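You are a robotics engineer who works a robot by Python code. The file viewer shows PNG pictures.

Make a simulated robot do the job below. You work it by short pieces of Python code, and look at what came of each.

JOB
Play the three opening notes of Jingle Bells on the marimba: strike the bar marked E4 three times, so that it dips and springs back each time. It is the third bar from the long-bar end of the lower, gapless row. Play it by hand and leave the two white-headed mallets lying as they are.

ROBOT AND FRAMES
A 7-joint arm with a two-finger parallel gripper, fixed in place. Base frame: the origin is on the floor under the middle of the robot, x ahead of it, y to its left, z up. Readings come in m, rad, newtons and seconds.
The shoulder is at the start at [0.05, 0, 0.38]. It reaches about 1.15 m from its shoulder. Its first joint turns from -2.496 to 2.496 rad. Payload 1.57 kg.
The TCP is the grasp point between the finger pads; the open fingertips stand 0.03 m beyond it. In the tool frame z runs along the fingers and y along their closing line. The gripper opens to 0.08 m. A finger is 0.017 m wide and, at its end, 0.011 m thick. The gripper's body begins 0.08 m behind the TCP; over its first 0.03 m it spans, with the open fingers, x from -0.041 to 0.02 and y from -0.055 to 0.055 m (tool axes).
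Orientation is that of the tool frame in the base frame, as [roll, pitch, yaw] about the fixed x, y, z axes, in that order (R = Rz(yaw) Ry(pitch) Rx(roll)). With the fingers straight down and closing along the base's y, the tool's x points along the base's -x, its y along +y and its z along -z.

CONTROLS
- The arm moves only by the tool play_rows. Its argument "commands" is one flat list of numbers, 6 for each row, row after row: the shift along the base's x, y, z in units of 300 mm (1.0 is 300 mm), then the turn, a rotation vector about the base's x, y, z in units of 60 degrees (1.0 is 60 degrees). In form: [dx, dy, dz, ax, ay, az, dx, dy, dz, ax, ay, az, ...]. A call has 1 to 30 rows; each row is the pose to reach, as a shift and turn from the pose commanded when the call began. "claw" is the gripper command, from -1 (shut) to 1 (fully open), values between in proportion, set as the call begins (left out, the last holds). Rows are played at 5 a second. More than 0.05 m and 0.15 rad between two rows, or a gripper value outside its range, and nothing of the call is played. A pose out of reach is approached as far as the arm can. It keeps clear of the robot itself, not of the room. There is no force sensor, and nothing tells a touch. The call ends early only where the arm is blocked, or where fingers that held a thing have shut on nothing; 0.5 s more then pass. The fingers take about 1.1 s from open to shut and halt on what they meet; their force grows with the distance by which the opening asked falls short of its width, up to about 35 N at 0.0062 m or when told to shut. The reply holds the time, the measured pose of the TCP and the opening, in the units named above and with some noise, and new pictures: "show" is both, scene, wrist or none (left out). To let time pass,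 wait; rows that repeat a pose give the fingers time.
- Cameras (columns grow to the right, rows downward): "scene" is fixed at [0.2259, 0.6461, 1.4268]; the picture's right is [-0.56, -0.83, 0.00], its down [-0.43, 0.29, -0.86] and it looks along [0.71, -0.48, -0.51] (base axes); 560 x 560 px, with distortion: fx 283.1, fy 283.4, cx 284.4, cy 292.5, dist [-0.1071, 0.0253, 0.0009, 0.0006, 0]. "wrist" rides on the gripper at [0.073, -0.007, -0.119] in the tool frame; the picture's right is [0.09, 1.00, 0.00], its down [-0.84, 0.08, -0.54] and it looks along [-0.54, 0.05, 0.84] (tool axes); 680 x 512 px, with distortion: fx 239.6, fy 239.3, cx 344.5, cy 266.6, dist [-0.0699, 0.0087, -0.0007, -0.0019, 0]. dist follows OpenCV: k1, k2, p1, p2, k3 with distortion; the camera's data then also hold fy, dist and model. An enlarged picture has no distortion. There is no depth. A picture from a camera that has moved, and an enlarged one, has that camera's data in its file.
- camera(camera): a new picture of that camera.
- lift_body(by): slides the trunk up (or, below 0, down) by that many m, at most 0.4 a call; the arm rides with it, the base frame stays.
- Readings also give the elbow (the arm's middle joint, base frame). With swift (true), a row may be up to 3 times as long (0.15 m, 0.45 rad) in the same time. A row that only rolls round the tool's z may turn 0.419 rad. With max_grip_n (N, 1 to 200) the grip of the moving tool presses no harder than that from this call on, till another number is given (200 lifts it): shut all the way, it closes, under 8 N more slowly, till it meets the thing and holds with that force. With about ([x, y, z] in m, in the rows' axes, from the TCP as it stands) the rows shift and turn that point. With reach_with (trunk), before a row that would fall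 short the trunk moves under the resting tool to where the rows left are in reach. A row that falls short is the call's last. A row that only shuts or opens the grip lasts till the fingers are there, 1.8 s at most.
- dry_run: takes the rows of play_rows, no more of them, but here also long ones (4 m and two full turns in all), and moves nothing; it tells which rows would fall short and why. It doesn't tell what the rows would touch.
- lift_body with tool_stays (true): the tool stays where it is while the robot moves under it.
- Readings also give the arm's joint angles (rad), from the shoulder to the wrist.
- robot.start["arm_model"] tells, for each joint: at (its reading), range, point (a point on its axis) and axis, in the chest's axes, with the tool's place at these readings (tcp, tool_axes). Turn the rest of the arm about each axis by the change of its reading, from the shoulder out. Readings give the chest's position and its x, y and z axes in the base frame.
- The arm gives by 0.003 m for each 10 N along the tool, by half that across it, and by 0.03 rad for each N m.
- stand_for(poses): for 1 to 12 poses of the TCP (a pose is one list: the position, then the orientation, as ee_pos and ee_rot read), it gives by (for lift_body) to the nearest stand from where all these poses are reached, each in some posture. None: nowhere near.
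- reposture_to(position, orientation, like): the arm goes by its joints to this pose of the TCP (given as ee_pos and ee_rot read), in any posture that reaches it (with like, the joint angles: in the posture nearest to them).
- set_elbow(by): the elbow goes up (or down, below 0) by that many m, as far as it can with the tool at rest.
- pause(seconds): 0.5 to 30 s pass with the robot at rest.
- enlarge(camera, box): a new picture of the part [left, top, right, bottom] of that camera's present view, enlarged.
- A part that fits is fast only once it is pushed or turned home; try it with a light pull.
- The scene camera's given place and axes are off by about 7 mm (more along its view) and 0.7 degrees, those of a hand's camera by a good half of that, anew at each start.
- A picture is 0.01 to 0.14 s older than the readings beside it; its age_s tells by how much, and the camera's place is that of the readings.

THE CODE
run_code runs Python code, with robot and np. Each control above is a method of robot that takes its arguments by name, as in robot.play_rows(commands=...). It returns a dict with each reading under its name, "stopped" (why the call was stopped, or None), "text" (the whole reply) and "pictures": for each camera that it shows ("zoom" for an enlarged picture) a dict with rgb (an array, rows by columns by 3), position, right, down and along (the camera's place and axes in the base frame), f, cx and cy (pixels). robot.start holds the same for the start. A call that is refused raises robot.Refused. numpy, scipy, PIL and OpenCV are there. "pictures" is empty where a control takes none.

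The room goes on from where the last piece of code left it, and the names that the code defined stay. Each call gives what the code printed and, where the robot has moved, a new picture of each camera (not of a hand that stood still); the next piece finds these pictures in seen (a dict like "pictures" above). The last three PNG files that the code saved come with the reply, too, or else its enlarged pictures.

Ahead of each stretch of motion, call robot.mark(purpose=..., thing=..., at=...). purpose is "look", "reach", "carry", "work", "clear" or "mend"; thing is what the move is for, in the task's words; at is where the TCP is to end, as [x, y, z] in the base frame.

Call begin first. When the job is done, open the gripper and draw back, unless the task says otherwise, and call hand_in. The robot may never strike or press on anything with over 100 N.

Request:
begin()

```text
The code runs in /workdir/runs/start0.
t: 0.0
ee_pos: [0.3968, -0.0003, 0.7372]
ee_rot: [-3.139, 0.001, -3.14]
gripper_width: 0.08
joint angles: [0.218, -0.019, -0.11, 0.326, 0.23, 0.628, -0.159]
elbow: [0.1606, 0.0365, 0.99]
trunk travel left (down, up): [-0.1, 0.11]
chest position: [-0.0005, 0.0012, 0.465]
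chest axes: [[1.0, 0.0, -0.0005], [0.0, 1.0, -0.0011], [0.0005, 0.0011, 1.0]]
at 0 s; pictures: scene, wrist
```

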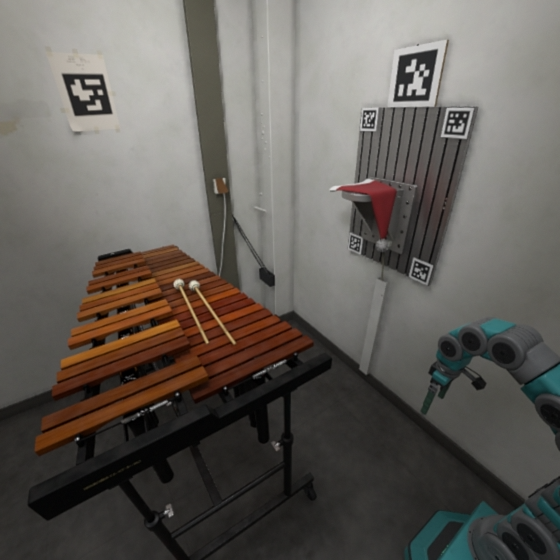

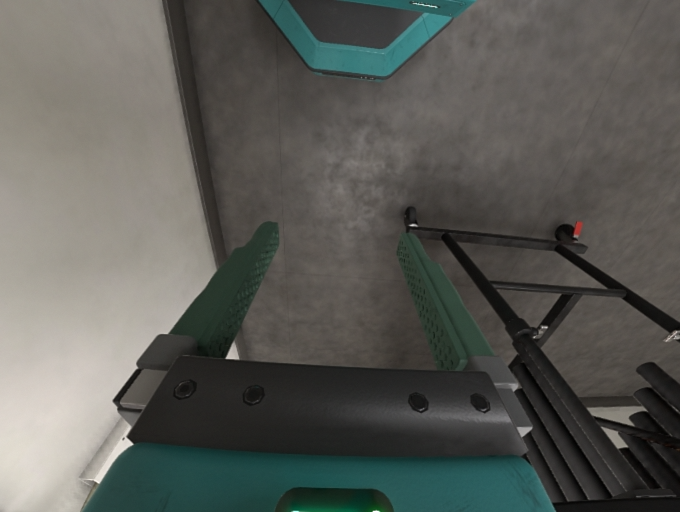

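```python
from PIL import Image
print(robot.start.keys())
print(robot.start['arm_model'])
for k,v in robot.start['pictures'].items():
    print(k,{a:b for a,b in v.items() if a!='rgb'})
z1=robot.enlarge(camera='scene',box=[20,220,350,550])
z2=robot.enlarge(camera='scene',box=[170,270,340,440])
print(z2['text'])
print({a:b for a,b in z2['pictures']['zoom'].items() if a!='rgb'}, z2['pictures']['zoom']['rgb'].shape)
```

```text
dict_keys(['stopped', 'text', 't', 'ee_pos', 'ee_rot', 'gripper_width', 'joint angles', 'elbow', 'trunk travel left (down, up)', 'chest position', 'chest axes', 'pictures', 'arm_model'])
{'at': [0.21852, -0.02007, -0.10943, 0.32707, 0.23003, 0.62884, -0.15935], 'range': [[-2.46091, 2.46091], [-0.41888, 0.64577], [-0.62832, 0.62832], [-0.29671, 0.64577], [-2.86234, 2.86234], [-0.68068, 0.68068], [-3.00197, 3.00197]], 'point': [[0.0498, -0.0004, -0.0847], [0.0455, 0.0003, 0.1442], [0.0387, 0.0096, 0.2874], [0.1597, 0.0353, 0.5263], [0.2273, 0.0244, 0.5487], [0.396, -0.0026, 0.488], [0.3961, -0.0025, 0.428]], 'axis': [[0.0005, 0.0011, -1.0], [0.6501, 2.9287, 0.0035], [1.9489, -0.4327, 0.1203], [0.8973, 3.8014, -0.8628], [0.9383, -0.1509, 0.3111], [0.4753, 2.9621, 0.0031], [0.0006, 0.0009, -1.0]], 'slides': [False, False, False, False, False, False, False], 'tcp': [0.3961, -0.0024, 0.273], 'tool_axes': [[-1.0, -0.0002, -0.0006], [-0.0002, 1.0, 0.0009], [0.0006, 0.0009, -1.0]]}
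scene {'position': array([0.2259, 0.6461, 1.4268]), 'right': array([-0.5575, -0.8302,  0.    ]), 'down': array([-0.4255,  0.2857, -0.8587]), 'along': array([ 0.7129, -0.4787, -0.5125]), 'f': 283.1, 'cx': 284.4, 'cy': 292.5, 'fy': 283.4, 'dist': array([-0.1071,  0.0253,  0.0009,  0.0006,  0.    ]), 'model': 'radial', 'age_s': 0.091}
wrist {'position': array([ 0.3226, -0.0077,  0.8568]), 'right': array([-0.0922,  0.9957, -0.0017]), 'down': array([0.8369, 0.0785, 0.5417]), 'along': array([ 0.5396,  0.0486, -0.8405]), 'f': 239.6, 'cx': 344.5, 'cy': 266.6, 'fy': 239.3, 'dist': array([-0.0699,  0.0087, -0.0007, -0.0019,  0.    ]), 'model': 'radial', 'age_s': 0.023}
3.16 times; it has an f, cx and cy of its own
{'position': array([0.2259, 0.6461, 1.4268]), 'right': array([-0.5575, -0.8302,  0.    ]), 'down': array([-0.4255,  0.2857, -0.8587]), 'along': array([ 0.7129, -0.4787, -0.5125]), 'f': 894.7, 'cx': 378.6, 'cy': 72.5, 'age_s': 0.091} (560, 560, 3)
at 0 s; pictures: 002_zoom.png, 003_zoom.png
```

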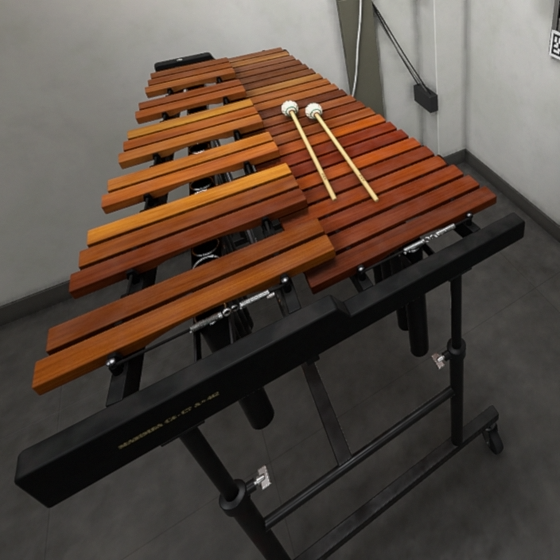

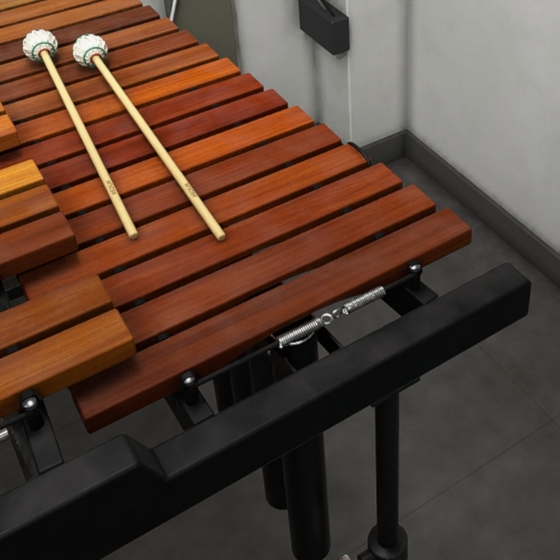

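```python
z3=robot.enlarge(camera='scene',box=[240,295,334,389])
z4=robot.enlarge(camera='scene',box=[170,320,264,414])
z5=robot.enlarge(camera='scene',box=[240,420,380,560])
```

```text
at 0 s; pictures: 004_zoom.png, 005_zoom.png, 006_zoom.png
```

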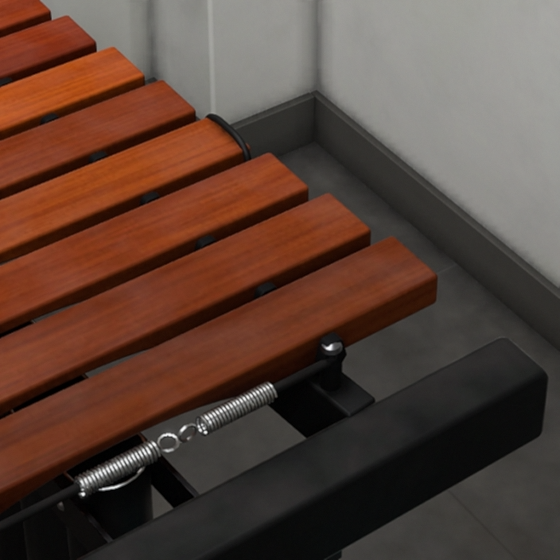

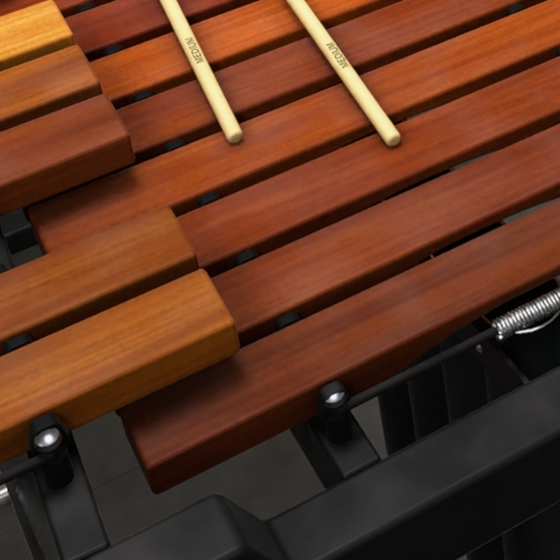

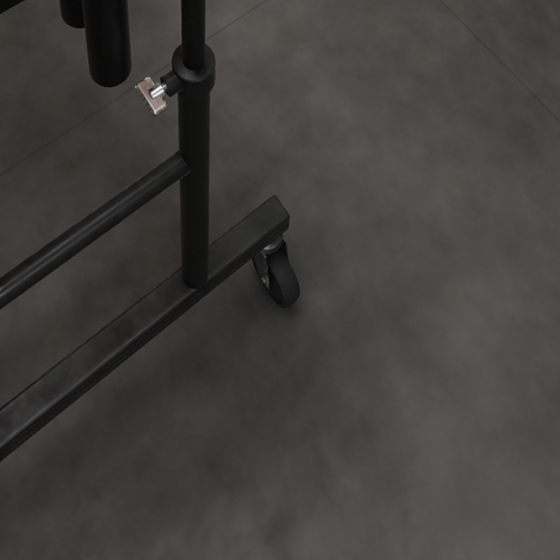

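```python
import cv2
def ray(p,u,v):
    if 'dist' in p and p.get('dist') is not None:
        K=np.array([[p['f'],0,p['cx']],[0,p.get('fy',p['f']),p['cy']],[0,0,1.]])
        x,y=cv2.undistortPointsIter(np.array([[[u,v]]],float),K,np.array(p['dist'],float),None,None,(cv2.TERM_CRITERIA_COUNT|cv2.TERM_CRITERIA_EPS,100,1e-9))[0,0]
    else:
        x,y=(u-p['cx'])/p['f'],(v-p['cy'])/p['f']
    d=x*np.array(p['right'])+y*np.array(p['down'])+np.array(p['along'])
    return np.array(p['position']),d/np.linalg.norm(d)
def onz(p,u,v,z):
    o,d=ray(p,u,v); return o+d*(z-o[2])/d[2]
def tri(*rs):
    A=np.zeros((3,3));b=np.zeros(3)
    for o,d in rs:
        M=np.eye(3)-np.outer(d,d);A+=M;b+=M@o
    X=np.linalg.solve(A,b)
    return X,[float(np.linalg.norm(np.cross(X-o,d))) for o,d in rs]
def proj(p,X):
    X=np.array(X,float)-p['position']
    c=np.array([X@p['right'],X@p['down'],X@p['along']])
    K=np.array([[p['f'],0,p['cx']],[0,p.get('fy',p['f']),p['cy']],[0,0,1.]])
    D=np.array(p['dist'],float) if 'dist' in p else np.zeros(5)
    return cv2.projectPoints(c[None],np.zeros(3),np.zeros(3),K,D)[0][0,0]
np.set_printoptions(precision=4,suppress=True)
Z=lambda r:r['pictures']['zoom']
w1=robot.enlarge(camera='wrist',box=[390,180,620,353])
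w2=robot.enlarge(camera='wrist',box=[450,300,680,512])
z6=robot.enlarge(camera='scene',box=[100,350,340,560])
```

```text
at 0 s; pictures: 007_zoom.png, 008_zoom.png, 009_zoom.png
```

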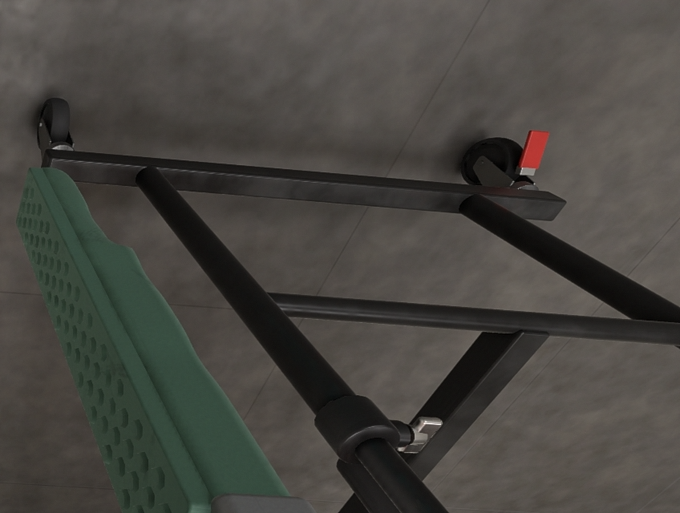

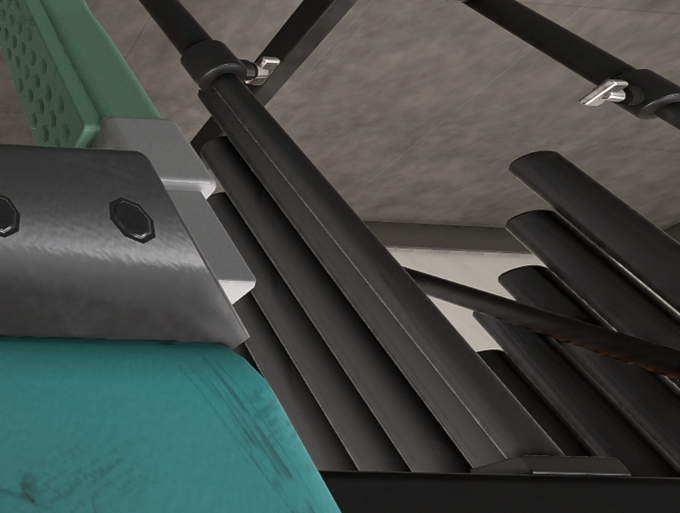

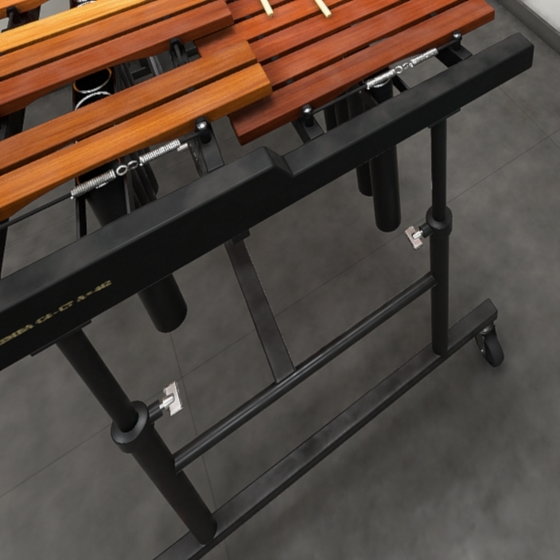

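```python
print('legR base',tri(ray(Z(z6),440,351),ray(Z(w1),146,177)))
print('legL base',tri(ray(Z(z6),205,535),ray(Z(w1),469,205)))
print('nutR',tri(ray(Z(z6),414,237),ray(Z(w1),424,436)))
print('nutL',tri(ray(Z(z6),172,399),ray(Z(w2),602,92)))
print('collarR',tri(ray(Z(z6),438,220),ray(Z(w1),355,425)))
print('collarL',tri(ray(Z(z6),131,427),ray(Z(w2),650,92)))
print('wheel',onz(Z(z5),288,303,0), onz(Z(w1),52,115,0))
print('foot corner',tri(ray(Z(z5),290,215),ray(Z(w1),50,158)))
for z in [0.82,0.85,0.88,0.9,0.92,0.95]:
    print(z,'C4 corners',onz(Z(z3),437,274,z),onz(Z(z3),393,236,z),onz(Z(z4),146,467,z),'E4',onz(Z(z3),307,186,z),onz(Z(z3),270,152,z),'rail',onz(Z(z3),547,372,z),onz(Z(z3),503,336,z))
```

```text
legR base (array([0.6379, 0.3479, 0.1591]), [0.011984117363458016, 0.011984117363458155])
legL base (array([0.6392, 0.775 , 0.1551]), [0.011648335130582967, 0.011648335130582986])
nutR (array([0.6392, 0.3977, 0.5664]), [0.013960294295897272, 0.013960294295897098])
nutL (array([0.6398, 0.7357, 0.5607]), [0.012256396280694656, 0.012256396280694666])
collarR (array([0.6424, 0.3529, 0.5596]), [0.015766026120510965, 0.01576602612051091])
collarL (array([0.6371, 0.7811, 0.5609]), [0.013635575201573486, 0.013635575201573408])
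wheel [0.62   0.2242 0.    ] [ 0.6112  0.2627 -0.    ]
foot corner (array([0.6242, 0.2199, 0.1689]), [0.01598037905887987, 0.01598037905887969])
0.82 C4 corners [0.759  0.1736 0.82  ] [0.7985 0.1737 0.82  ] [0.7514 0.5778 0.82  ] E4 [0.8635 0.1878 0.82  ] [0.9036 0.1871 0.82  ] rail [0.6683 0.1747 0.82  ] [0.7012 0.1759 0.82  ]
0.85 C4 corners [0.7327 0.1969 0.85  ] [0.7702 0.1971 0.85  ] [0.7255 0.5812 0.85  ] E4 [0.832  0.2104 0.85  ] [0.8701 0.2098 0.85  ] rail [0.6464 0.198  0.85  ] [0.6777 0.1991 0.85  ]
0.88 C4 corners [0.7063 0.2203 0.88  ] [0.7419 0.2204 0.88  ] [0.6995 0.5846 0.88  ] E4 [0.8005 0.2331 0.88  ] [0.8366 0.2325 0.88  ] rail [0.6246 0.2213 0.88  ] [0.6542 0.2224 0.88  ]
0.9 C4 corners [0.6887 0.2359 0.9   ] [0.723 0.236 0.9  ] [0.6822 0.5868 0.9   ] E4 [0.7795 0.2482 0.9   ] [0.8143 0.2476 0.9   ] rail [0.61   0.2368 0.9   ] [0.6385 0.2379 0.9   ]
0.92 C4 corners [0.6712 0.2514 0.92  ] [0.7041 0.2516 0.92  ] [0.6648 0.5891 0.92  ] E4 [0.7584 0.2633 0.92  ] [0.7919 0.2628 0.92  ] rail [0.5954 0.2524 0.92  ] [0.6228 0.2534 0.92  ]
0.95 C4 corners [0.6448 0.2748 0.95  ] [0.6758 0.2749 0.95  ] [0.6389 0.5925 0.95  ] E4 [0.7269 0.286  0.95  ] [0.7584 0.2854 0.95  ] rail [0.5735 0.2757 0.95  ] [0.5993 0.2766 0.95  ]
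at 0 s; pictures: none, as the robot has not moved
```

```python
from scipy.spatial.transform import Rotation as Rot
R0=np.diag([-1.,1,-1])
def Rtool(tilt,az,roll=0):
    return Rot.from_euler('z',az,degrees=True).as_matrix()@Rot.from_euler('y',-tilt,degrees=True).as_matrix()@R0@Rot.from_euler('z',roll,degrees=True).as_matrix()
def eul(R): return Rot.from_matrix(R).as_euler('xyz')
for y in [0.35,0.41]:
  for tilt in [0,10,20,30,40]:
    R=Rtool(tilt,28)
    ps=[[0.80,y,z,*eul(R)] for z in (0.90,1.02)]
    ps=[[float(a) for a in p] for p in ps]
    try:
        r=robot.stand_for(poses=ps); print(y,tilt,R[:,2],r['text'])
    except robot.Refused as e: print(e)
z7=robot.enlarge(camera='scene',box=[400,330,494,424])
```

```text
0.35 0 [ 0.  0. -1.] by: None
0.35 10 [ 0.1533  0.0815 -0.9848] by: None
0.35 20 [ 0.302   0.1606 -0.9397] by: None
0.35 30 [ 0.4415  0.2347 -0.866 ] by: None
0.35 40 [ 0.5675  0.3018 -0.766 ] by: None
0.41 0 [ 0.  0. -1.] by: None
0.41 10 [ 0.1533  0.0815 -0.9848] by: None
0.41 20 [ 0.302   0.1606 -0.9397] by: None
0.41 30 [ 0.4415  0.2347 -0.866 ] by: None
0.41 40 [ 0.5675  0.3018 -0.766 ] by: None
at 0 s; pictures: scene, wrist, 020_zoom.png
```

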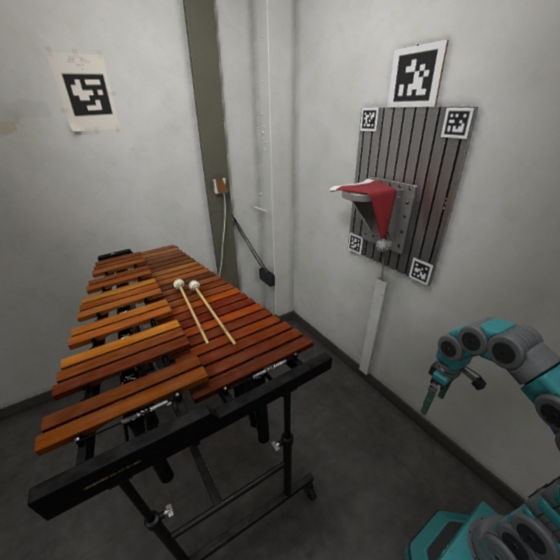

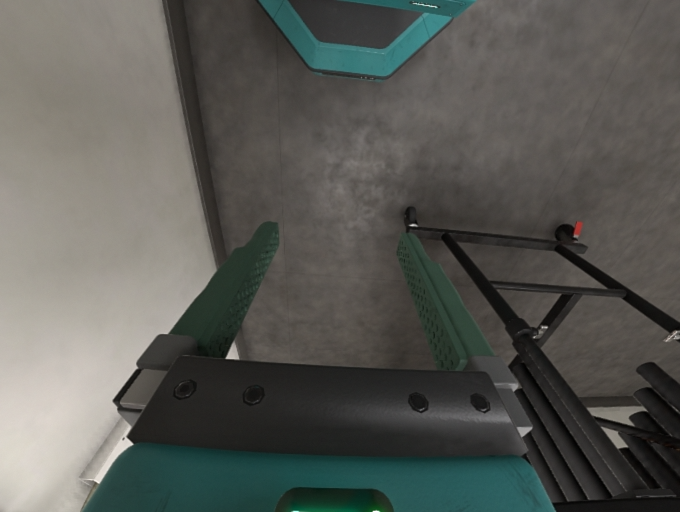

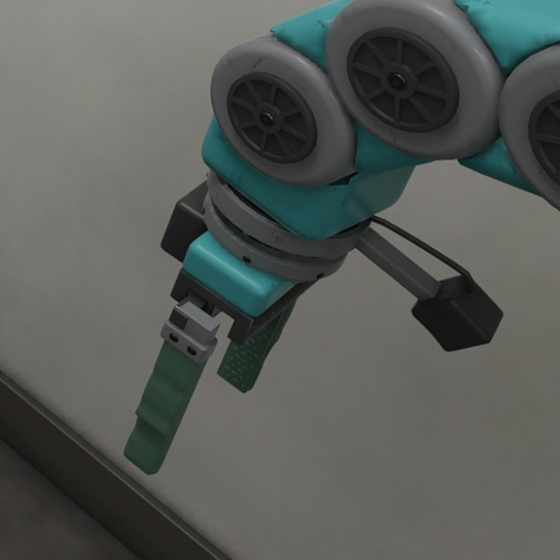

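```python
for y in [0.28,0.35,0.41]:
  for tilt in [40,50,60,70,80]:
    R=Rtool(tilt,np.degrees(np.arctan2(y,0.75)))
    out=[]
    for zs in [(0.89,),(0.89,0.95)]:
        ps=[[*(np.array([0.80,y,z])-0.03*R[:,2]),*eul(R)] for z in zs]
        ps=[[float(a) for a in p] for p in ps]
        r=robot.stand_for(poses=ps); out.append(r['text'])
    print(y,tilt,out)
AM=robot.start['arm_model']
def fk(q,chest=np.array([-0.0005,0.0012,0.465]),pts=False):
    R=np.eye(3);t=np.zeros(3);P=[]
    for i in range(7):
        a=np.array(AM['axis'][i]);p=np.array(AM['point'][i])
        P.append(R@p+t+chest)
        Ri=Rot.from_rotvec(a*(q[i]-AM['at'][i])).as_matrix()
        t=t+R@(p-Ri@p);R=R@Ri
    X=R@np.array(AM['tcp'])+t+chest;Rt=R@np.array(AM['tool_axes']).T
    return (X,Rt,np.array(P)) if pts else (X,Rt)
print(fk(AM['at'],pts=True))
print(fk(np.zeros(7),pts=True))
```

```text
0.28 40 ['by: None', 'by: None']
0.28 50 ['by: 0.1', 'by: None']
0.28 60 ['by: 0.1', 'by: 0.1']
0.28 70 ['by: 0.1', 'by: 0.1']
0.28 80 ['by: 0.1', 'by: 0.1']
0.35 40 ['by: None', 'by: None']
0.35 50 ['by: 0.1', 'by: None']
0.35 60 ['by: 0.1', 'by: 0.1']
0.35 70 ['by: 0.1', 'by: 0.1']
0.35 80 ['by: 0.1', 'by: 0.1']
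0.41 40 ['by: None', 'by: None']
0.41 50 ['by: None', 'by: None']
0.41 60 ['by: 0.1', 'by: None']
0.41 70 ['by: 0.1', 'by: 0.1']
0.41 80 ['by: 0.1', 'by: 0.1']
(array([ 0.3956, -0.0012,  0.738 ]), array([[-1.    , -0.0002,  0.0006],
       [-0.0002,  1.    ,  0.0009],
       [-0.0006,  0.0009, -1.    ]]), array([[ 0.0493,  0.0008,  0.3803],
       [ 0.045 ,  0.0015,  0.6092],
       [ 0.0382,  0.0108,  0.7524],
       [ 0.1592,  0.0365,  0.9913],
       [ 0.2268,  0.0256,  1.0137],
       [ 0.3955, -0.0014,  0.953 ],
       [ 0.3956, -0.0013,  0.893 ]]))
(array([0.2823, 0.0076, 1.4206]), array([[ 1.    , -0.0002, -0.0001],
       [ 0.0002,  1.    , -0.001 ],
       [ 0.0001,  0.001 ,  1.    ]]), array([[0.0493, 0.0008, 0.3803],
       [0.0449, 0.0006, 0.6092],
       [0.0448, 0.0082, 0.7527],
       [0.1715, 0.008 , 0.99  ],
       [0.1715, 0.0079, 1.062 ],
       [0.2823, 0.0078, 1.2056],
       [0.2822, 0.0078, 1.2656]]))
at 0 s; pictures: scene, wrist
```

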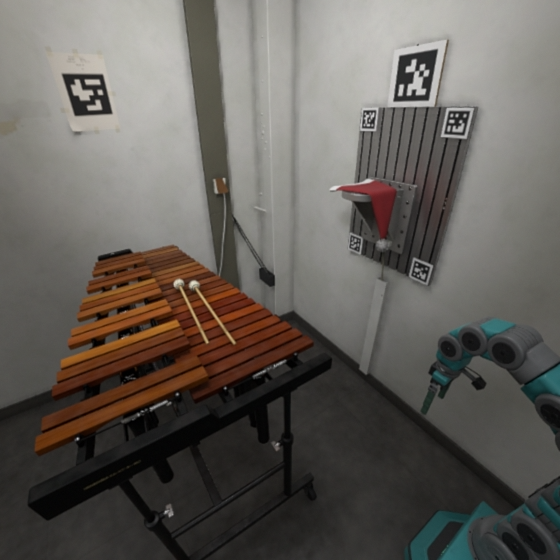

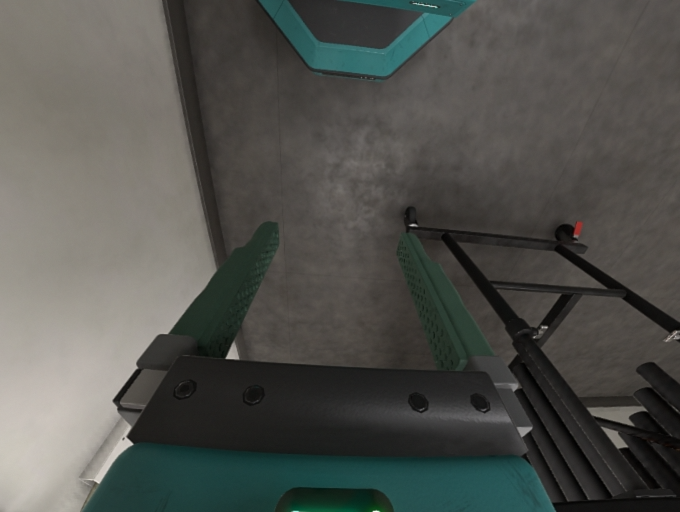

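```python
from scipy.optimize import least_squares
rng=np.array(AM['range'])
def ik(X,R,q0,dz=0.1):
    ch=np.array([-0.0005,0.0012,0.465+dz])
    def f(q):
        x,r=fk(q,ch); return np.r_[x-X,0.3*Rot.from_matrix(r@R.T).as_rotvec(),1e-4*(q-q0)]
    s=least_squares(f,np.clip(q0,rng[:,0]+1e-3,rng[:,1]-1e-3),bounds=(rng[:,0],rng[:,1]))
    return s.x,np.linalg.norm(s.fun[:6]),fk(s.x,ch,True)[2]
for y in [0.33,0.37,0.41]:
  for tilt in [55,60,65]:
    for z in [0.885,0.94,0.97]:
        R=Rtool(tilt,np.degrees(np.arctan2(y,0.75)),-168)
        q,e,P=ik(np.array([0.8,y,z])-0.03*R[:,2],R,np.array([-0.4,0.2,0,0.1,0,0.3,-2.9]))
        print(y,tilt,z,q.round(2),round(e,4),P[3].round(2),P[5].round(2))
print('mallet ends',onz(Z(z4),235,138,0.895),onz(Z(z4),393,140,0.895))
```

```text
0.33 55 0.885 [-0.36  0.26 -0.02 -0.04  0.04  0.49 -2.92] 0.047 [0.38 0.14 0.89] [0.57 0.23 0.99]
0.33 55 0.94 [-0.36  0.24 -0.02 -0.04  0.04  0.5  -2.92] 0.0691 [0.37 0.14 0.91] [0.56 0.22 1.03]
0.33 55 0.97 [-0.36  0.23 -0.02 -0.04  0.04  0.5  -2.92] 0.0822 [0.36 0.13 0.92] [0.55 0.22 1.05]
0.33 60 0.885 [-0.36  0.27 -0.02 -0.04  0.04  0.46 -2.92] 0.0319 [0.38 0.14 0.88] [0.58 0.23 0.99]
0.33 60 0.94 [-0.36  0.25 -0.02 -0.04  0.04  0.47 -2.92] 0.0538 [0.37 0.14 0.9 ] [0.56 0.22 1.02]
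0.33 60 0.97 [-0.36  0.24 -0.02 -0.04  0.04  0.48 -2.92] 0.0668 [0.36 0.14 0.92] [0.55 0.22 1.04]
0.33 65 0.885 [-0.36  0.27 -0.02 -0.04  0.03  0.44 -2.92] 0.0175 [0.38 0.14 0.88] [0.58 0.23 0.98]
0.33 65 0.94 [-0.36  0.25 -0.02 -0.04  0.04  0.45 -2.92] 0.039 [0.37 0.14 0.9 ] [0.56 0.23 1.01]
0.33 65 0.97 [-0.36  0.24 -0.02 -0.04  0.04  0.45 -2.92] 0.0519 [0.36 0.14 0.91] [0.55 0.22 1.03]
0.37 55 0.885 [-0.4   0.27 -0.02 -0.04  0.04  0.48 -2.92] 0.0601 [0.37 0.16 0.88] [0.57 0.26 0.98]
0.37 55 0.94 [-0.4   0.25 -0.02 -0.04  0.04  0.48 -2.92] 0.0817 [0.36 0.15 0.9 ] [0.55 0.25 1.02]
0.37 55 0.97 [-0.4   0.24 -0.02 -0.04  0.04  0.49 -2.92] 0.0946 [0.36 0.15 0.91] [0.54 0.24 1.04]
0.37 60 0.885 [-0.4   0.27 -0.02 -0.04  0.03  0.45 -2.92] 0.0452 [0.37 0.16 0.88] [0.57 0.26 0.98]
0.37 60 0.94 [-0.4   0.25 -0.02 -0.04  0.04  0.46 -2.92] 0.0666 [0.36 0.15 0.9 ] [0.55 0.25 1.01]
0.37 60 0.97 [-0.4   0.24 -0.02 -0.04  0.04  0.46 -2.92] 0.0794 [0.36 0.15 0.91] [0.54 0.24 1.03]
0.37 65 0.885 [-0.4   0.28 -0.02 -0.04  0.03  0.43 -2.92] 0.0311 [0.38 0.16 0.87] [0.57 0.26 0.97]
0.37 65 0.94 [-0.4   0.26 -0.02 -0.04  0.04  0.44 -2.92] 0.0522 [0.37 0.15 0.89] [0.56 0.25 1.01]
0.37 65 0.97 [-0.4   0.25 -0.02 -0.04  0.04  0.44 -2.92] 0.0647 [0.36 0.15 0.91] [0.55 0.25 1.03]
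0.41 55 0.885 [-0.44  0.27 -0.02 -0.04  0.03  0.46 -2.92] 0.0746 [0.37 0.17 0.88] [0.56 0.28 0.98]
0.41 55 0.94 [-0.44  0.25 -0.02 -0.04  0.04  0.47 -2.92] 0.0957 [0.36 0.17 0.9 ] [0.54 0.27 1.01]
0.41 55 0.97 [-0.44  0.24 -0.02 -0.04  0.04  0.48 -2.92] 0.1082 [0.35 0.16 0.91] [0.54 0.27 1.03]
0.41 60 0.885 [-0.44  0.28 -0.02 -0.04  0.03  0.44 -2.92] 0.06 [0.37 0.17 0.87] [0.56 0.28 0.97]
0.41 60 0.94 [-0.44  0.26 -0.02 -0.04  0.04  0.45 -2.92] 0.0809 [0.36 0.17 0.89] [0.55 0.27 1.  ]
0.41 60 0.97 [-0.44  0.25 -0.02 -0.04  0.04  0.45 -2.92] 0.0933 [0.35 0.16 0.91] [0.54 0.27 1.02]
0.41 65 0.885 [-0.44  0.28 -0.02 -0.04  0.03  0.41 -2.92] 0.0462 [0.37 0.17 0.86] [0.57 0.28 0.96]
0.41 65 0.94 [-0.44  0.26 -0.02 -0.04  0.04  0.42 -2.92] 0.0667 [0.36 0.17 0.89] [0.55 0.27 1.  ]
0.41 65 0.97 [-0.44  0.25 -0.02 -0.04  0.04  0.43 -2.92] 0.079 [0.36 0.17 0.9 ] [0.54 0.27 1.02]
mallet ends [0.8515 0.4879 0.895 ] [0.8068 0.424  0.895 ]
at 0 s; pictures: none, as the robot has not moved
```

```python
def sf(tips,R):
    ps=[[float(a) for a in [*(np.array(t)-0.03*R[:,2]),*eul(R)]] for t in tips]
    return robot.stand_for(poses=ps)['text']
for y in [0.30,0.33,0.36]:
  for tilt in [55,60,65]:
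    R=Rtool(tilt,np.degrees(np.arctan2(y,0.75)),-165)
    print(y,tilt,[sf([[0.805,y,z]],R) for z in (0.88,0.92,0.95,0.98,1.02)])
z8=robot.enlarge(camera='scene',box=[165,270,259,364])
for z in [0.88,0.9]:
    print(onz(Z(z4),175,212,z),onz(Z(z4),560,57,z),onz(Z(z4),210,272,z),onz(Z(z4),560,128,z))
```

```text
0.3 55 ['by: 0.1', 'by: 0.1', 'by: 0.1', 'by: None', 'by: None']
0.3 60 ['by: 0.1', 'by: 0.1', 'by: 0.1', 'by: 0.1', 'by: None']
0.3 65 ['by: 0.1', 'by: 0.1', 'by: 0.1', 'by: 0.1', 'by: 0.1']
0.33 55 ['by: 0.1', 'by: 0.1', 'by: None', 'by: None', 'by: None']
0.33 60 ['by: 0.1', 'by: 0.1', 'by: 0.1', 'by: 0.1', 'by: None']
0.33 65 ['by: 0.1', 'by: 0.1', 'by: 0.1', 'by: 0.1', 'by: None']
0.36 55 ['by: 0.1', 'by: 0.1', 'by: None', 'by: None', 'by: None']
0.36 60 ['by: 0.1', 'by: 0.1', 'by: 0.1', 'by: None', 'by: None']
0.36 65 ['by: 0.1', 'by: 0.1', 'by: 0.1', 'by: 0.1', 'by: None']
[0.8343 0.5264 0.88  ] [0.834  0.3137 0.88  ] [0.7875 0.5262 0.88  ] [0.784 0.343 0.88 ]
[0.8121 0.5308 0.9   ] [0.8118 0.3259 0.9   ] [0.7669 0.5305 0.9   ] [0.7636 0.3541 0.9   ]
at 0 s; pictures: scene, wrist, 098_zoom.png
```

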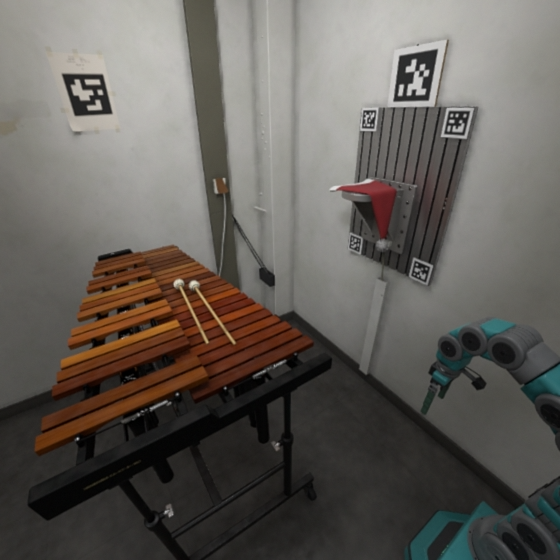

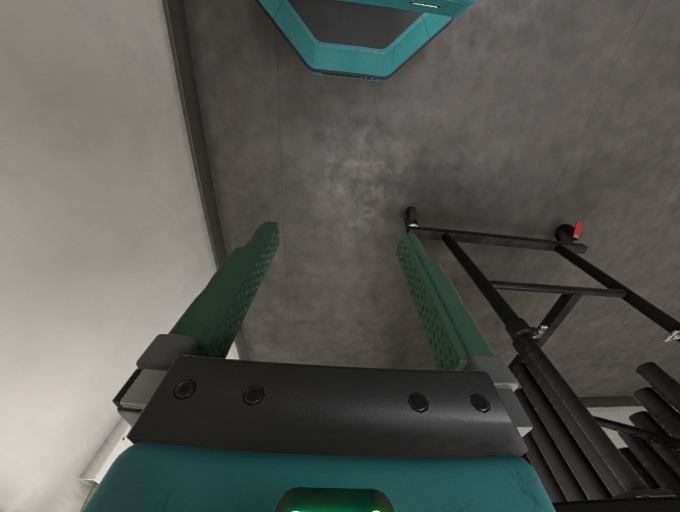

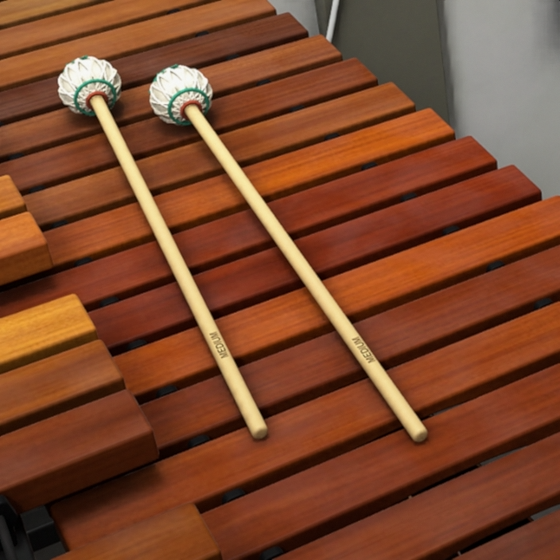

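```python
p=Z(z7); im=cv2.resize(p['rgb'].copy(),None,fx=2,fy=2,interpolation=cv2.INTER_CUBIC)
X0=np.array(robot.start['ee_pos']);Rs=Rot.from_euler('xyz',robot.start['ee_rot']).as_matrix()
def L(a,b,c):
    A=proj(p,X0+Rs@np.array(a))*2;B=proj(p,X0+Rs@np.array(b))*2
    cv2.line(im,tuple(int(v) for v in A),tuple(int(v) for v in B),c,1,cv2.LINE_AA)
def box(x,y,z,c):
    for j in y:
        for k in z: L([x[0],j,k],[x[1],j,k],c)
    for i in x:
        for k in z: L([i,y[0],k],[i,y[1],k],c)
        for j in y: L([i,j,z[0]],[i,j,z[1]],c)
box((-.0085,.0085),(.04,.051),(-.03,.03),(255,0,0))
box((-.0085,.0085),(-.04,-.051),(-.03,.03),(255,0,0))
box((-.041,.02),(-.055,.055),(-.11,-.08),(255,255,0))
L([0,0,0],[0,0,-.215],(255,255,255)); L([0,0,-.119],[.073,-.007,-.119],(255,0,255))
Image.fromarray(im).save('ov.png')
```

```text
at 0 s; pictures: ov.png
```

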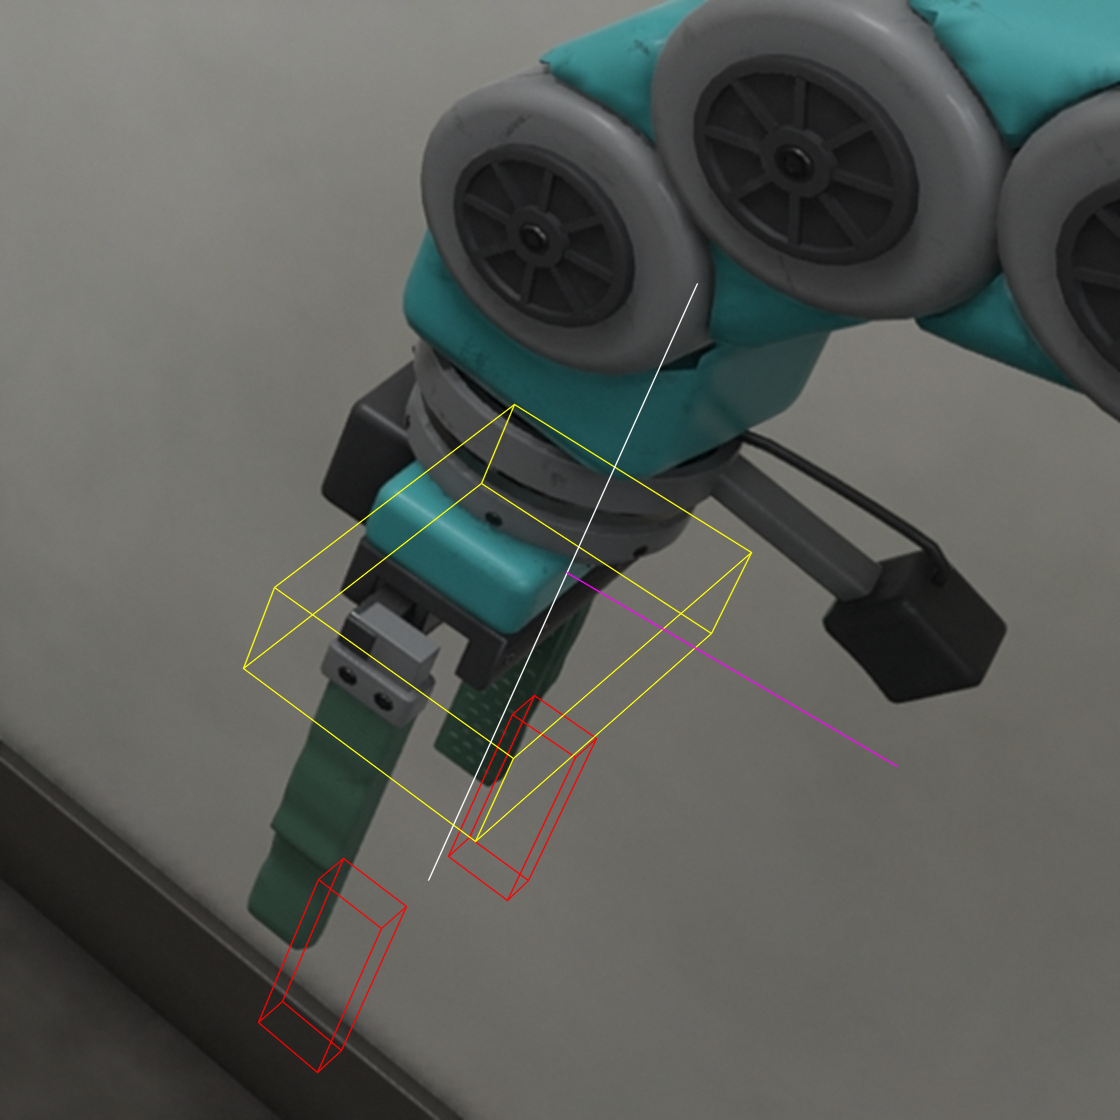

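```python
def adj(p,d):
    q=dict(p);R=Rot.from_rotvec(d[3:6]).as_matrix()
    q['position']=np.array(p['position'])+d[:3]
    for k in('right','down','along'): q[k]=R@np.array(p[k])
    return q
pairs=[((z6,440,351),(w1,146,177)),((z6,205,535),(w1,469,205)),((z6,414,237),(w1,424,436)),((z6,172,399),(w2,602,92)),((z6,438,220),(w1,355,425)),((z6,131,427),(w2,650,92))]
known=[((z7,141,464),X0+Rs@[0,.045,.03]),((z7,234,382),X0+Rs@[0,-.042,.03])]
def res(d):
    r=[d[:3]/0.007,d[3:6]/0.012,d[6:9]/0.004,d[9:]/0.007]
    for a,b in pairs:
        (o1,d1),(o2,d2)=ray(adj(Z(a[0]),d[:6]),*a[1:]),ray(adj(Z(b[0]),d[6:]),*b[1:])
        n=np.cross(d1,d2);r.append([(o1-o2)@n/np.linalg.norm(n)/0.004])
    for a,X in known:
        o,dd=ray(adj(Z(a[0]),d[:6]),*a[1:]);r.append(np.cross(X-o,dd)/0.003)
    return np.concatenate(r)
s=least_squares(res,np.zeros(12),diff_step=None,x_scale=0.01);D=s.x;print(D,s.cost)
for a,b in pairs: print(tri(ray(adj(Z(a[0]),D[:6]),*a[1:]),ray(adj(Z(b[0]),D[6:]),*b[1:])))
S=lambda z:adj(Z(z),D[:6])
for z in [0.84,0.86,0.88,0.9]:
    print(z,'E4',onz(S(z3),307,186,z),onz(S(z3),270,152,z),'rail',onz(S(z3),547,372,z),onz(S(z3),503,336,z),'mallet',onz(S(z4),393,140,z))
```

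```text
[-0.0085  0.0036 -0.007   0.0134  0.0085 -0.0037  0.0014 -0.0012  0.0017
  0.0025  0.0034 -0.0039] 4.289182343284637
(array([0.6359, 0.3613, 0.1319]), [0.001712002886797408, 0.0017120028867975594])
(array([0.6367, 0.7944, 0.137 ]), [0.000938320960653112, 0.0009383209606532658])
(array([0.6353, 0.4068, 0.5562]), [0.0003606449381115193, 0.0003606449381117411])
(array([0.6365, 0.7472, 0.5538]), [6.334549552658644e-05, 6.334549552674348e-05])
(array([0.6385, 0.3617, 0.5486]), [0.001957925369786748, 0.0019579253697868068])
(array([0.634 , 0.7929, 0.5544]), [0.0014912164313258304, 0.0014912164313258512])
0.84 E4 [0.8089 0.2254 0.84  ] [0.8461 0.2249 0.84  ] rail [0.6268 0.2128 0.84  ] [0.6574 0.214  0.84  ] mallet [0.8357 0.4165 0.84  ]
0.86 E4 [0.7885 0.2401 0.86  ] [0.8244 0.2396 0.86  ] rail [0.6126 0.2279 0.86  ] [0.6423 0.229  0.86  ] mallet [0.8144 0.4245 0.86  ]
0.88 E4 [0.7681 0.2547 0.88  ] [0.8027 0.2542 0.88  ] rail [0.5985 0.2429 0.88  ] [0.6271 0.244  0.88  ] mallet [0.7931 0.4326 0.88  ]
0.9 E4 [0.7476 0.2693 0.9   ] [0.7811 0.2689 0.9   ] rail [0.5844 0.258  0.9   ] [0.6119 0.2591 0.9   ] mallet [0.7717 0.4406 0.9   ]
at 0 s; pictures: none, as the robot has not moved
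```

```python
robot.mark(purpose='reach',thing='bar marked E4',at=[0.397,0.0,0.837])
r=robot.lift_body(by=0.1);print(r['text'])
cmdX=np.array(r['ee_pos']);cmdR=Rot.from_euler('xyz',r['ee_rot']).as_matrix()
def rows_from(poses,X,R):
    out=[]
    for x,rr in poses:
        out+=list((x-X)/0.3)+list(Rot.from_matrix(rr@R.T).as_rotvec()/np.radians(60))
    return [float(v) for v in out]
def prof(n,a=0.15):
    t=(np.arange(n)+0.5)/n;v=np.minimum(1,np.minimum(t,1-t)/a);return np.cumsum(v)/v.sum()
def way_in(tip,tilt,az,roll,n=26):
    R1=Rtool(tilt,az,roll);X1=np.array(tip)-0.03*R1[:,2];ps=[]
    for s in prof(n):
        x=cmdX+(X1-cmdX)*s; x[2]=cmdX[2]+(X1[2]-cmdX[2])*(1-(1-s)**1.5)
        ps.append((x,Rtool(tilt*s,az*s,roll*s)))
    return ps
for az,roll in [(22,170),(22,178),(15,175),(28,175),(22,-155)]:
    ps=way_in([0.66,0.27,0.99],60,az,roll)
    try: print(az,roll,robot.dry_run(commands=rows_from(ps,cmdX,cmdR))['text'])
    except robot.Refused as e: print(az,roll,e)
```

```text
t: 1.8
ee_pos: [0.3958, -0.0019, 0.8367]
ee_rot: [-3.139, 0.001, -3.14]
gripper_width: 0.08
joint angles: [0.215, -0.021, -0.108, 0.328, 0.227, 0.628, -0.157]
elbow: [0.1601, 0.036, 1.0901]
trunk travel left (down, up): [-0.2, 0.01]
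chest position: [0.0004, 0.0001, 0.5643]
chest axes: [[1.0, 0.0, -0.0005], [0.0, 1.0, -0.0011], [0.0005, 0.0011, 1.0]]
22 170 every row is in reach
22 178 every row is in reach
15 175 every row is in reach
28 175 every row is in reach
22 -155 every row is in reach
at 2 s; pictures: scene, wrist
```

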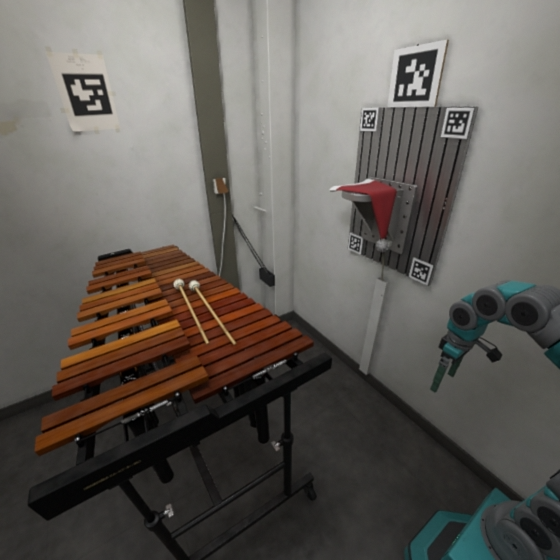

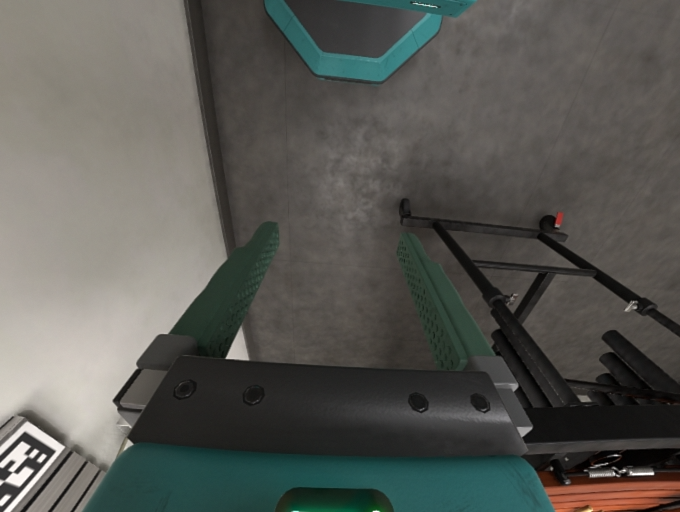

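```python
z9=robot.enlarge(camera='scene',box=[410,310,504,404]); r_lift=r
for tilt in [52,55,58,61]:
  for az,roll in [(23,170),(23,176),(23,180)]:
    ps=way_in([0.68,0.28,0.97],tilt,az,roll,n=16)
    R1=ps[-1][1]
    for tip in ([0.72,0.30,0.955],[0.76,0.32,0.94],[0.805,0.34,0.92],[0.805,0.34,0.89],[0.805,0.34,0.86],[0.805,0.34,0.92]):
        ps.append((np.array(tip)-0.03*R1[:,2],R1))
    try: print(tilt,az,roll,robot.dry_run(commands=rows_from(ps,cmdX,cmdR))['text'])
    except robot.Refused as e: print(az,roll,e)
```

```text
code11:14: RuntimeWarning: invalid value encountered in scalar power
  x=cmdX+(X1-cmdX)*s; x[2]=cmdX[2]+(X1[2]-cmdX[2])*(1-(1-s)**1.5)
23 170 NaN is not a number from -5 to 5
23 176 NaN is not a number from -5 to 5
23 180 NaN is not a number from -5 to 5
23 170 NaN is not a number from -5 to 5
23 176 NaN is not a number from -5 to 5
23 180 NaN is not a number from -5 to 5
23 170 NaN is not a number from -5 to 5
23 176 NaN is not a number from -5 to 5
23 180 NaN is not a number from -5 to 5
23 170 NaN is not a number from -5 to 5
23 176 NaN is not a number from -5 to 5
23 180 NaN is not a number from -5 to 5
at 2 s; pictures: 107_zoom.png
```

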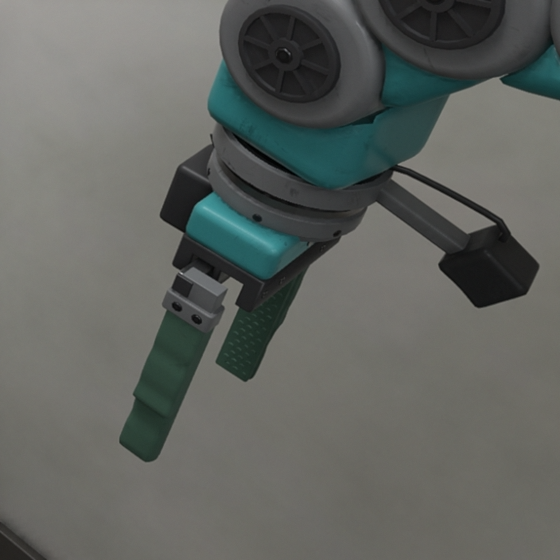

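```python
def prof(n,a=0.15):
    t=(np.arange(n)+0.5)/n;v=np.minimum(1,np.minimum(t,1-t)/a);return np.clip(np.cumsum(v)/v.sum(),0,1)
for tilt in [52,55,58,61]:
  for az,roll in [(23,170),(23,176),(23,180)]:
    ps=way_in([0.68,0.28,0.97],tilt,az,roll,n=16)
    R1=ps[-1][1]
    for tip in ([0.72,0.30,0.955],[0.76,0.32,0.94],[0.805,0.34,0.92],[0.805,0.34,0.89],[0.805,0.34,0.86],[0.805,0.34,0.92]):
        ps.append((np.array(tip)-0.03*R1[:,2],R1))
    try: print(tilt,az,roll,robot.dry_run(commands=rows_from(ps,cmdX,cmdR))['text'])
    except robot.Refused as e: print(az,roll,e)
```

```text
52 23 170 would fall short: row 19, 22 (row 19: joint 7 at its end (1 is at the shoulder); short by 0.007 m and 0.0 rad; no clear posture reaches the last pose from here; it does with the tool turned by [0.175, -0.087, 0.175] rad about the base axes; with reach_with the robot looks for a place from which the rows are in reach)
52 23 176 would fall short: row 17, 18, 19, 20, 21, 22 (row 17: joint 7 at its end (1 is at the shoulder); short by 0.043 m and 0.0 rad; no clear posture reaches the last pose from here; it does with the tool turned by [0.175, -0.105, 0.157] rad about the base axes; with reach_with the robot looks for a place from which the rows are in reach)
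52 23 180 would fall short: row 16, 17, 18, 19, 20, 21, 22 (row 16: joint 7 at its end (1 is at the shoulder); short by 0.008 m and 0.07 rad; no clear posture reaches the last pose from here; it does with the tool turned by [0.175, -0.122, 0.14] rad about the base axes; with reach_with the robot looks for a place from which the rows are in reach)
55 23 170 every row is in reach
55 23 176 would fall short: row 17, 18, 19, 20, 21, 22 (row 17: joint 7 at its end (1 is at the shoulder); short by 0.016 m and 0.0 rad; another posture of the arm reaches the last pose; with reach_with the robot looks for a place from which the rows are in reach)
55 23 180 would fall short: row 19, 22 (row 19: joint 5, 7 at its end (1 is at the shoulder); short by 0.01 m and 0.0 rad; another posture of the arm reaches the last pose; with reach_with the robot looks for a place from which the rows are in reach)
58 23 170 every row is in reach
58 23 176 would fall short: row 18, 19, 20, 21, 22 (row 18: joint 7 at its end (1 is at the shoulder); short by 0.035 m and 0.0 rad; another posture of the arm reaches the last pose; with reach_with the robot looks for a place from which the rows are in reach)
58 23 180 every row is in reach
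61 23 170 every row is in reach
61 23 176 would fall short: row 19, 20, 21, 22 (row 19: joint 7 at its end (1 is at the shoulder); short by 0.054 m and 0.0 rad; another posture of the arm reaches the last pose; with reach_with the robot looks for a place from which the rows are in reach)
61 23 180 every row is in reach
at 2 s; pictures: scene, wrist
```

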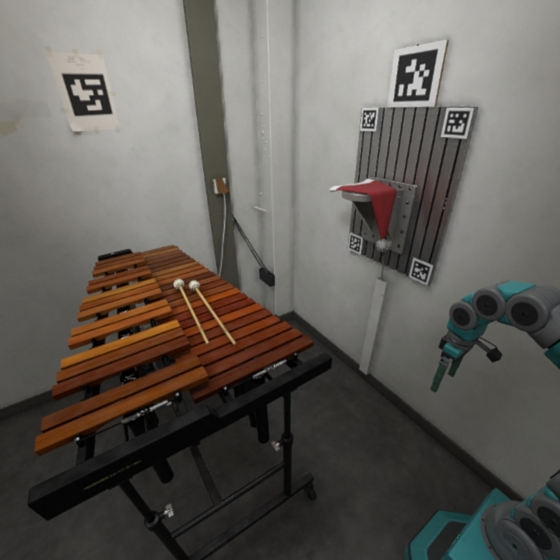

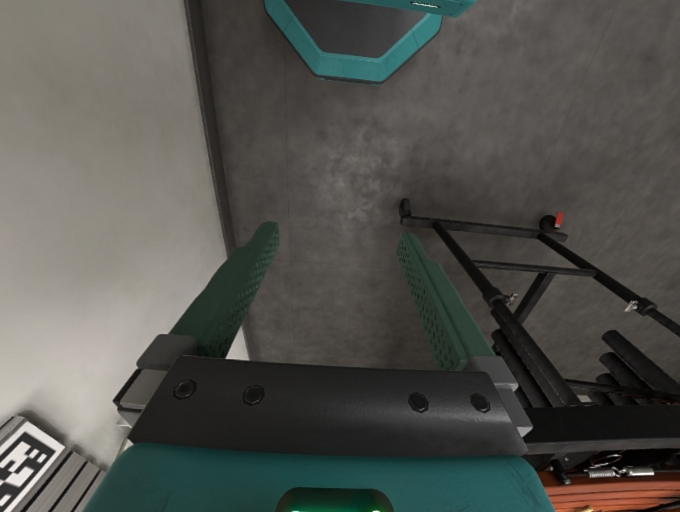

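```python
ps=way_in([0.68,0.28,0.97],57,23,164,n=16)
R1=ps[-1][1]
for tip in ([0.72,0.30,0.955],[0.76,0.32,0.94],[0.805,0.34,0.92],[0.805,0.34,0.89],[0.805,0.34,0.86],[0.805,0.34,0.92]):
    ps.append((np.array(tip)-0.03*R1[:,2],R1))
t=robot.dry_run(commands=rows_from(ps,cmdX,cmdR))['text'];print(t)
ps=way_in([0.68,0.28,0.97],57,23,164,n=24)
st=[np.linalg.norm(Rot.from_matrix(ps[i+1][1]@ps[i][1].T).as_rotvec()) for i in range(len(ps)-1)];print(max(st))
t2=robot.dry_run(commands=rows_from(ps,cmdX,cmdR))['text'];print(t2)
if t.startswith('every') and t2.startswith('every') and max(st)<0.15:
    robot.mark(purpose='reach',thing='bar marked E4',at=[float(v) for v in ps[-1][0]])
    rA=robot.play_rows(commands=rows_from(ps,cmdX,cmdR),claw=-1,show='both');print(rA['text'])
    cmdX,cmdR=ps[-1];print(cmdX,eul(cmdR))
```

```text
every row is in reach
0.1370150295917182
every row is in reach
t: 7.7
ee_pos: [0.6578, 0.2709, 0.9881]
ee_rot: [2.736, -0.936, 0.887]
gripper_width: 0.0
joint angles: [0.325, 0.044, -0.33, 0.192, 0.946, 0.361, 2.662]
elbow: [0.2386, 0.1333, 1.0497]
joints allow a turn about the tool's z of: [0.349, -5.76]
trunk travel left (down, up): [-0.2, 0.01]
chest position: [-0.0003, 0.0007, 0.565]
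chest axes: [[1.0, 0.0, -0.0012], [0.0, 1.0, -0.0019], [0.0012, 0.0019, 1.0]]
[0.6568 0.2702 0.9863] [ 2.7402 -0.9377  0.886 ]
at 8 s; pictures: scene, wrist
```

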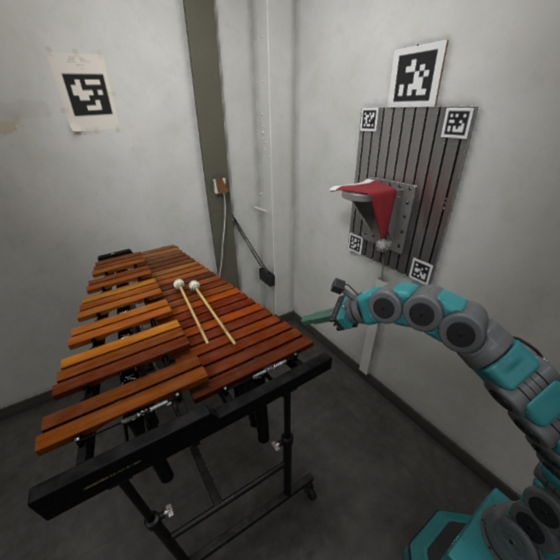

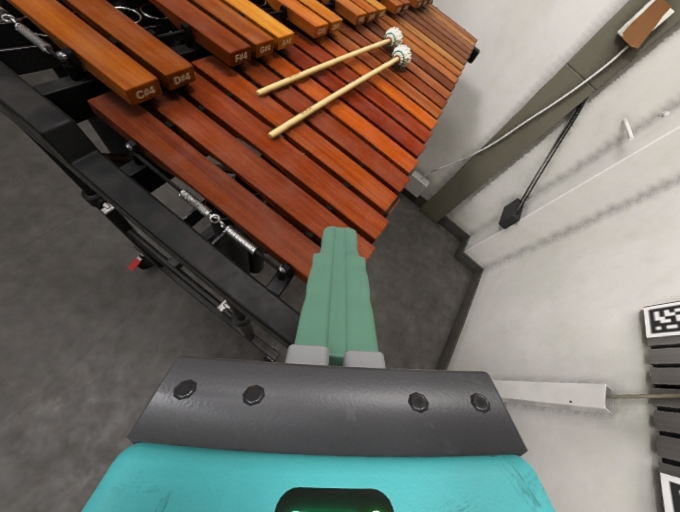

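```python
wA=robot.camera(camera='wrist')['pictures']['wrist']
a1=robot.enlarge(camera='wrist',box=[70,40,310,220])
a2=robot.enlarge(camera='wrist',box=[200,120,440,300])
zA=robot.enlarge(camera='scene',box=[285,265,379,359])
```

```text
at 8 s; pictures: 126_zoom.png, 127_zoom.png, 128_zoom.png
```

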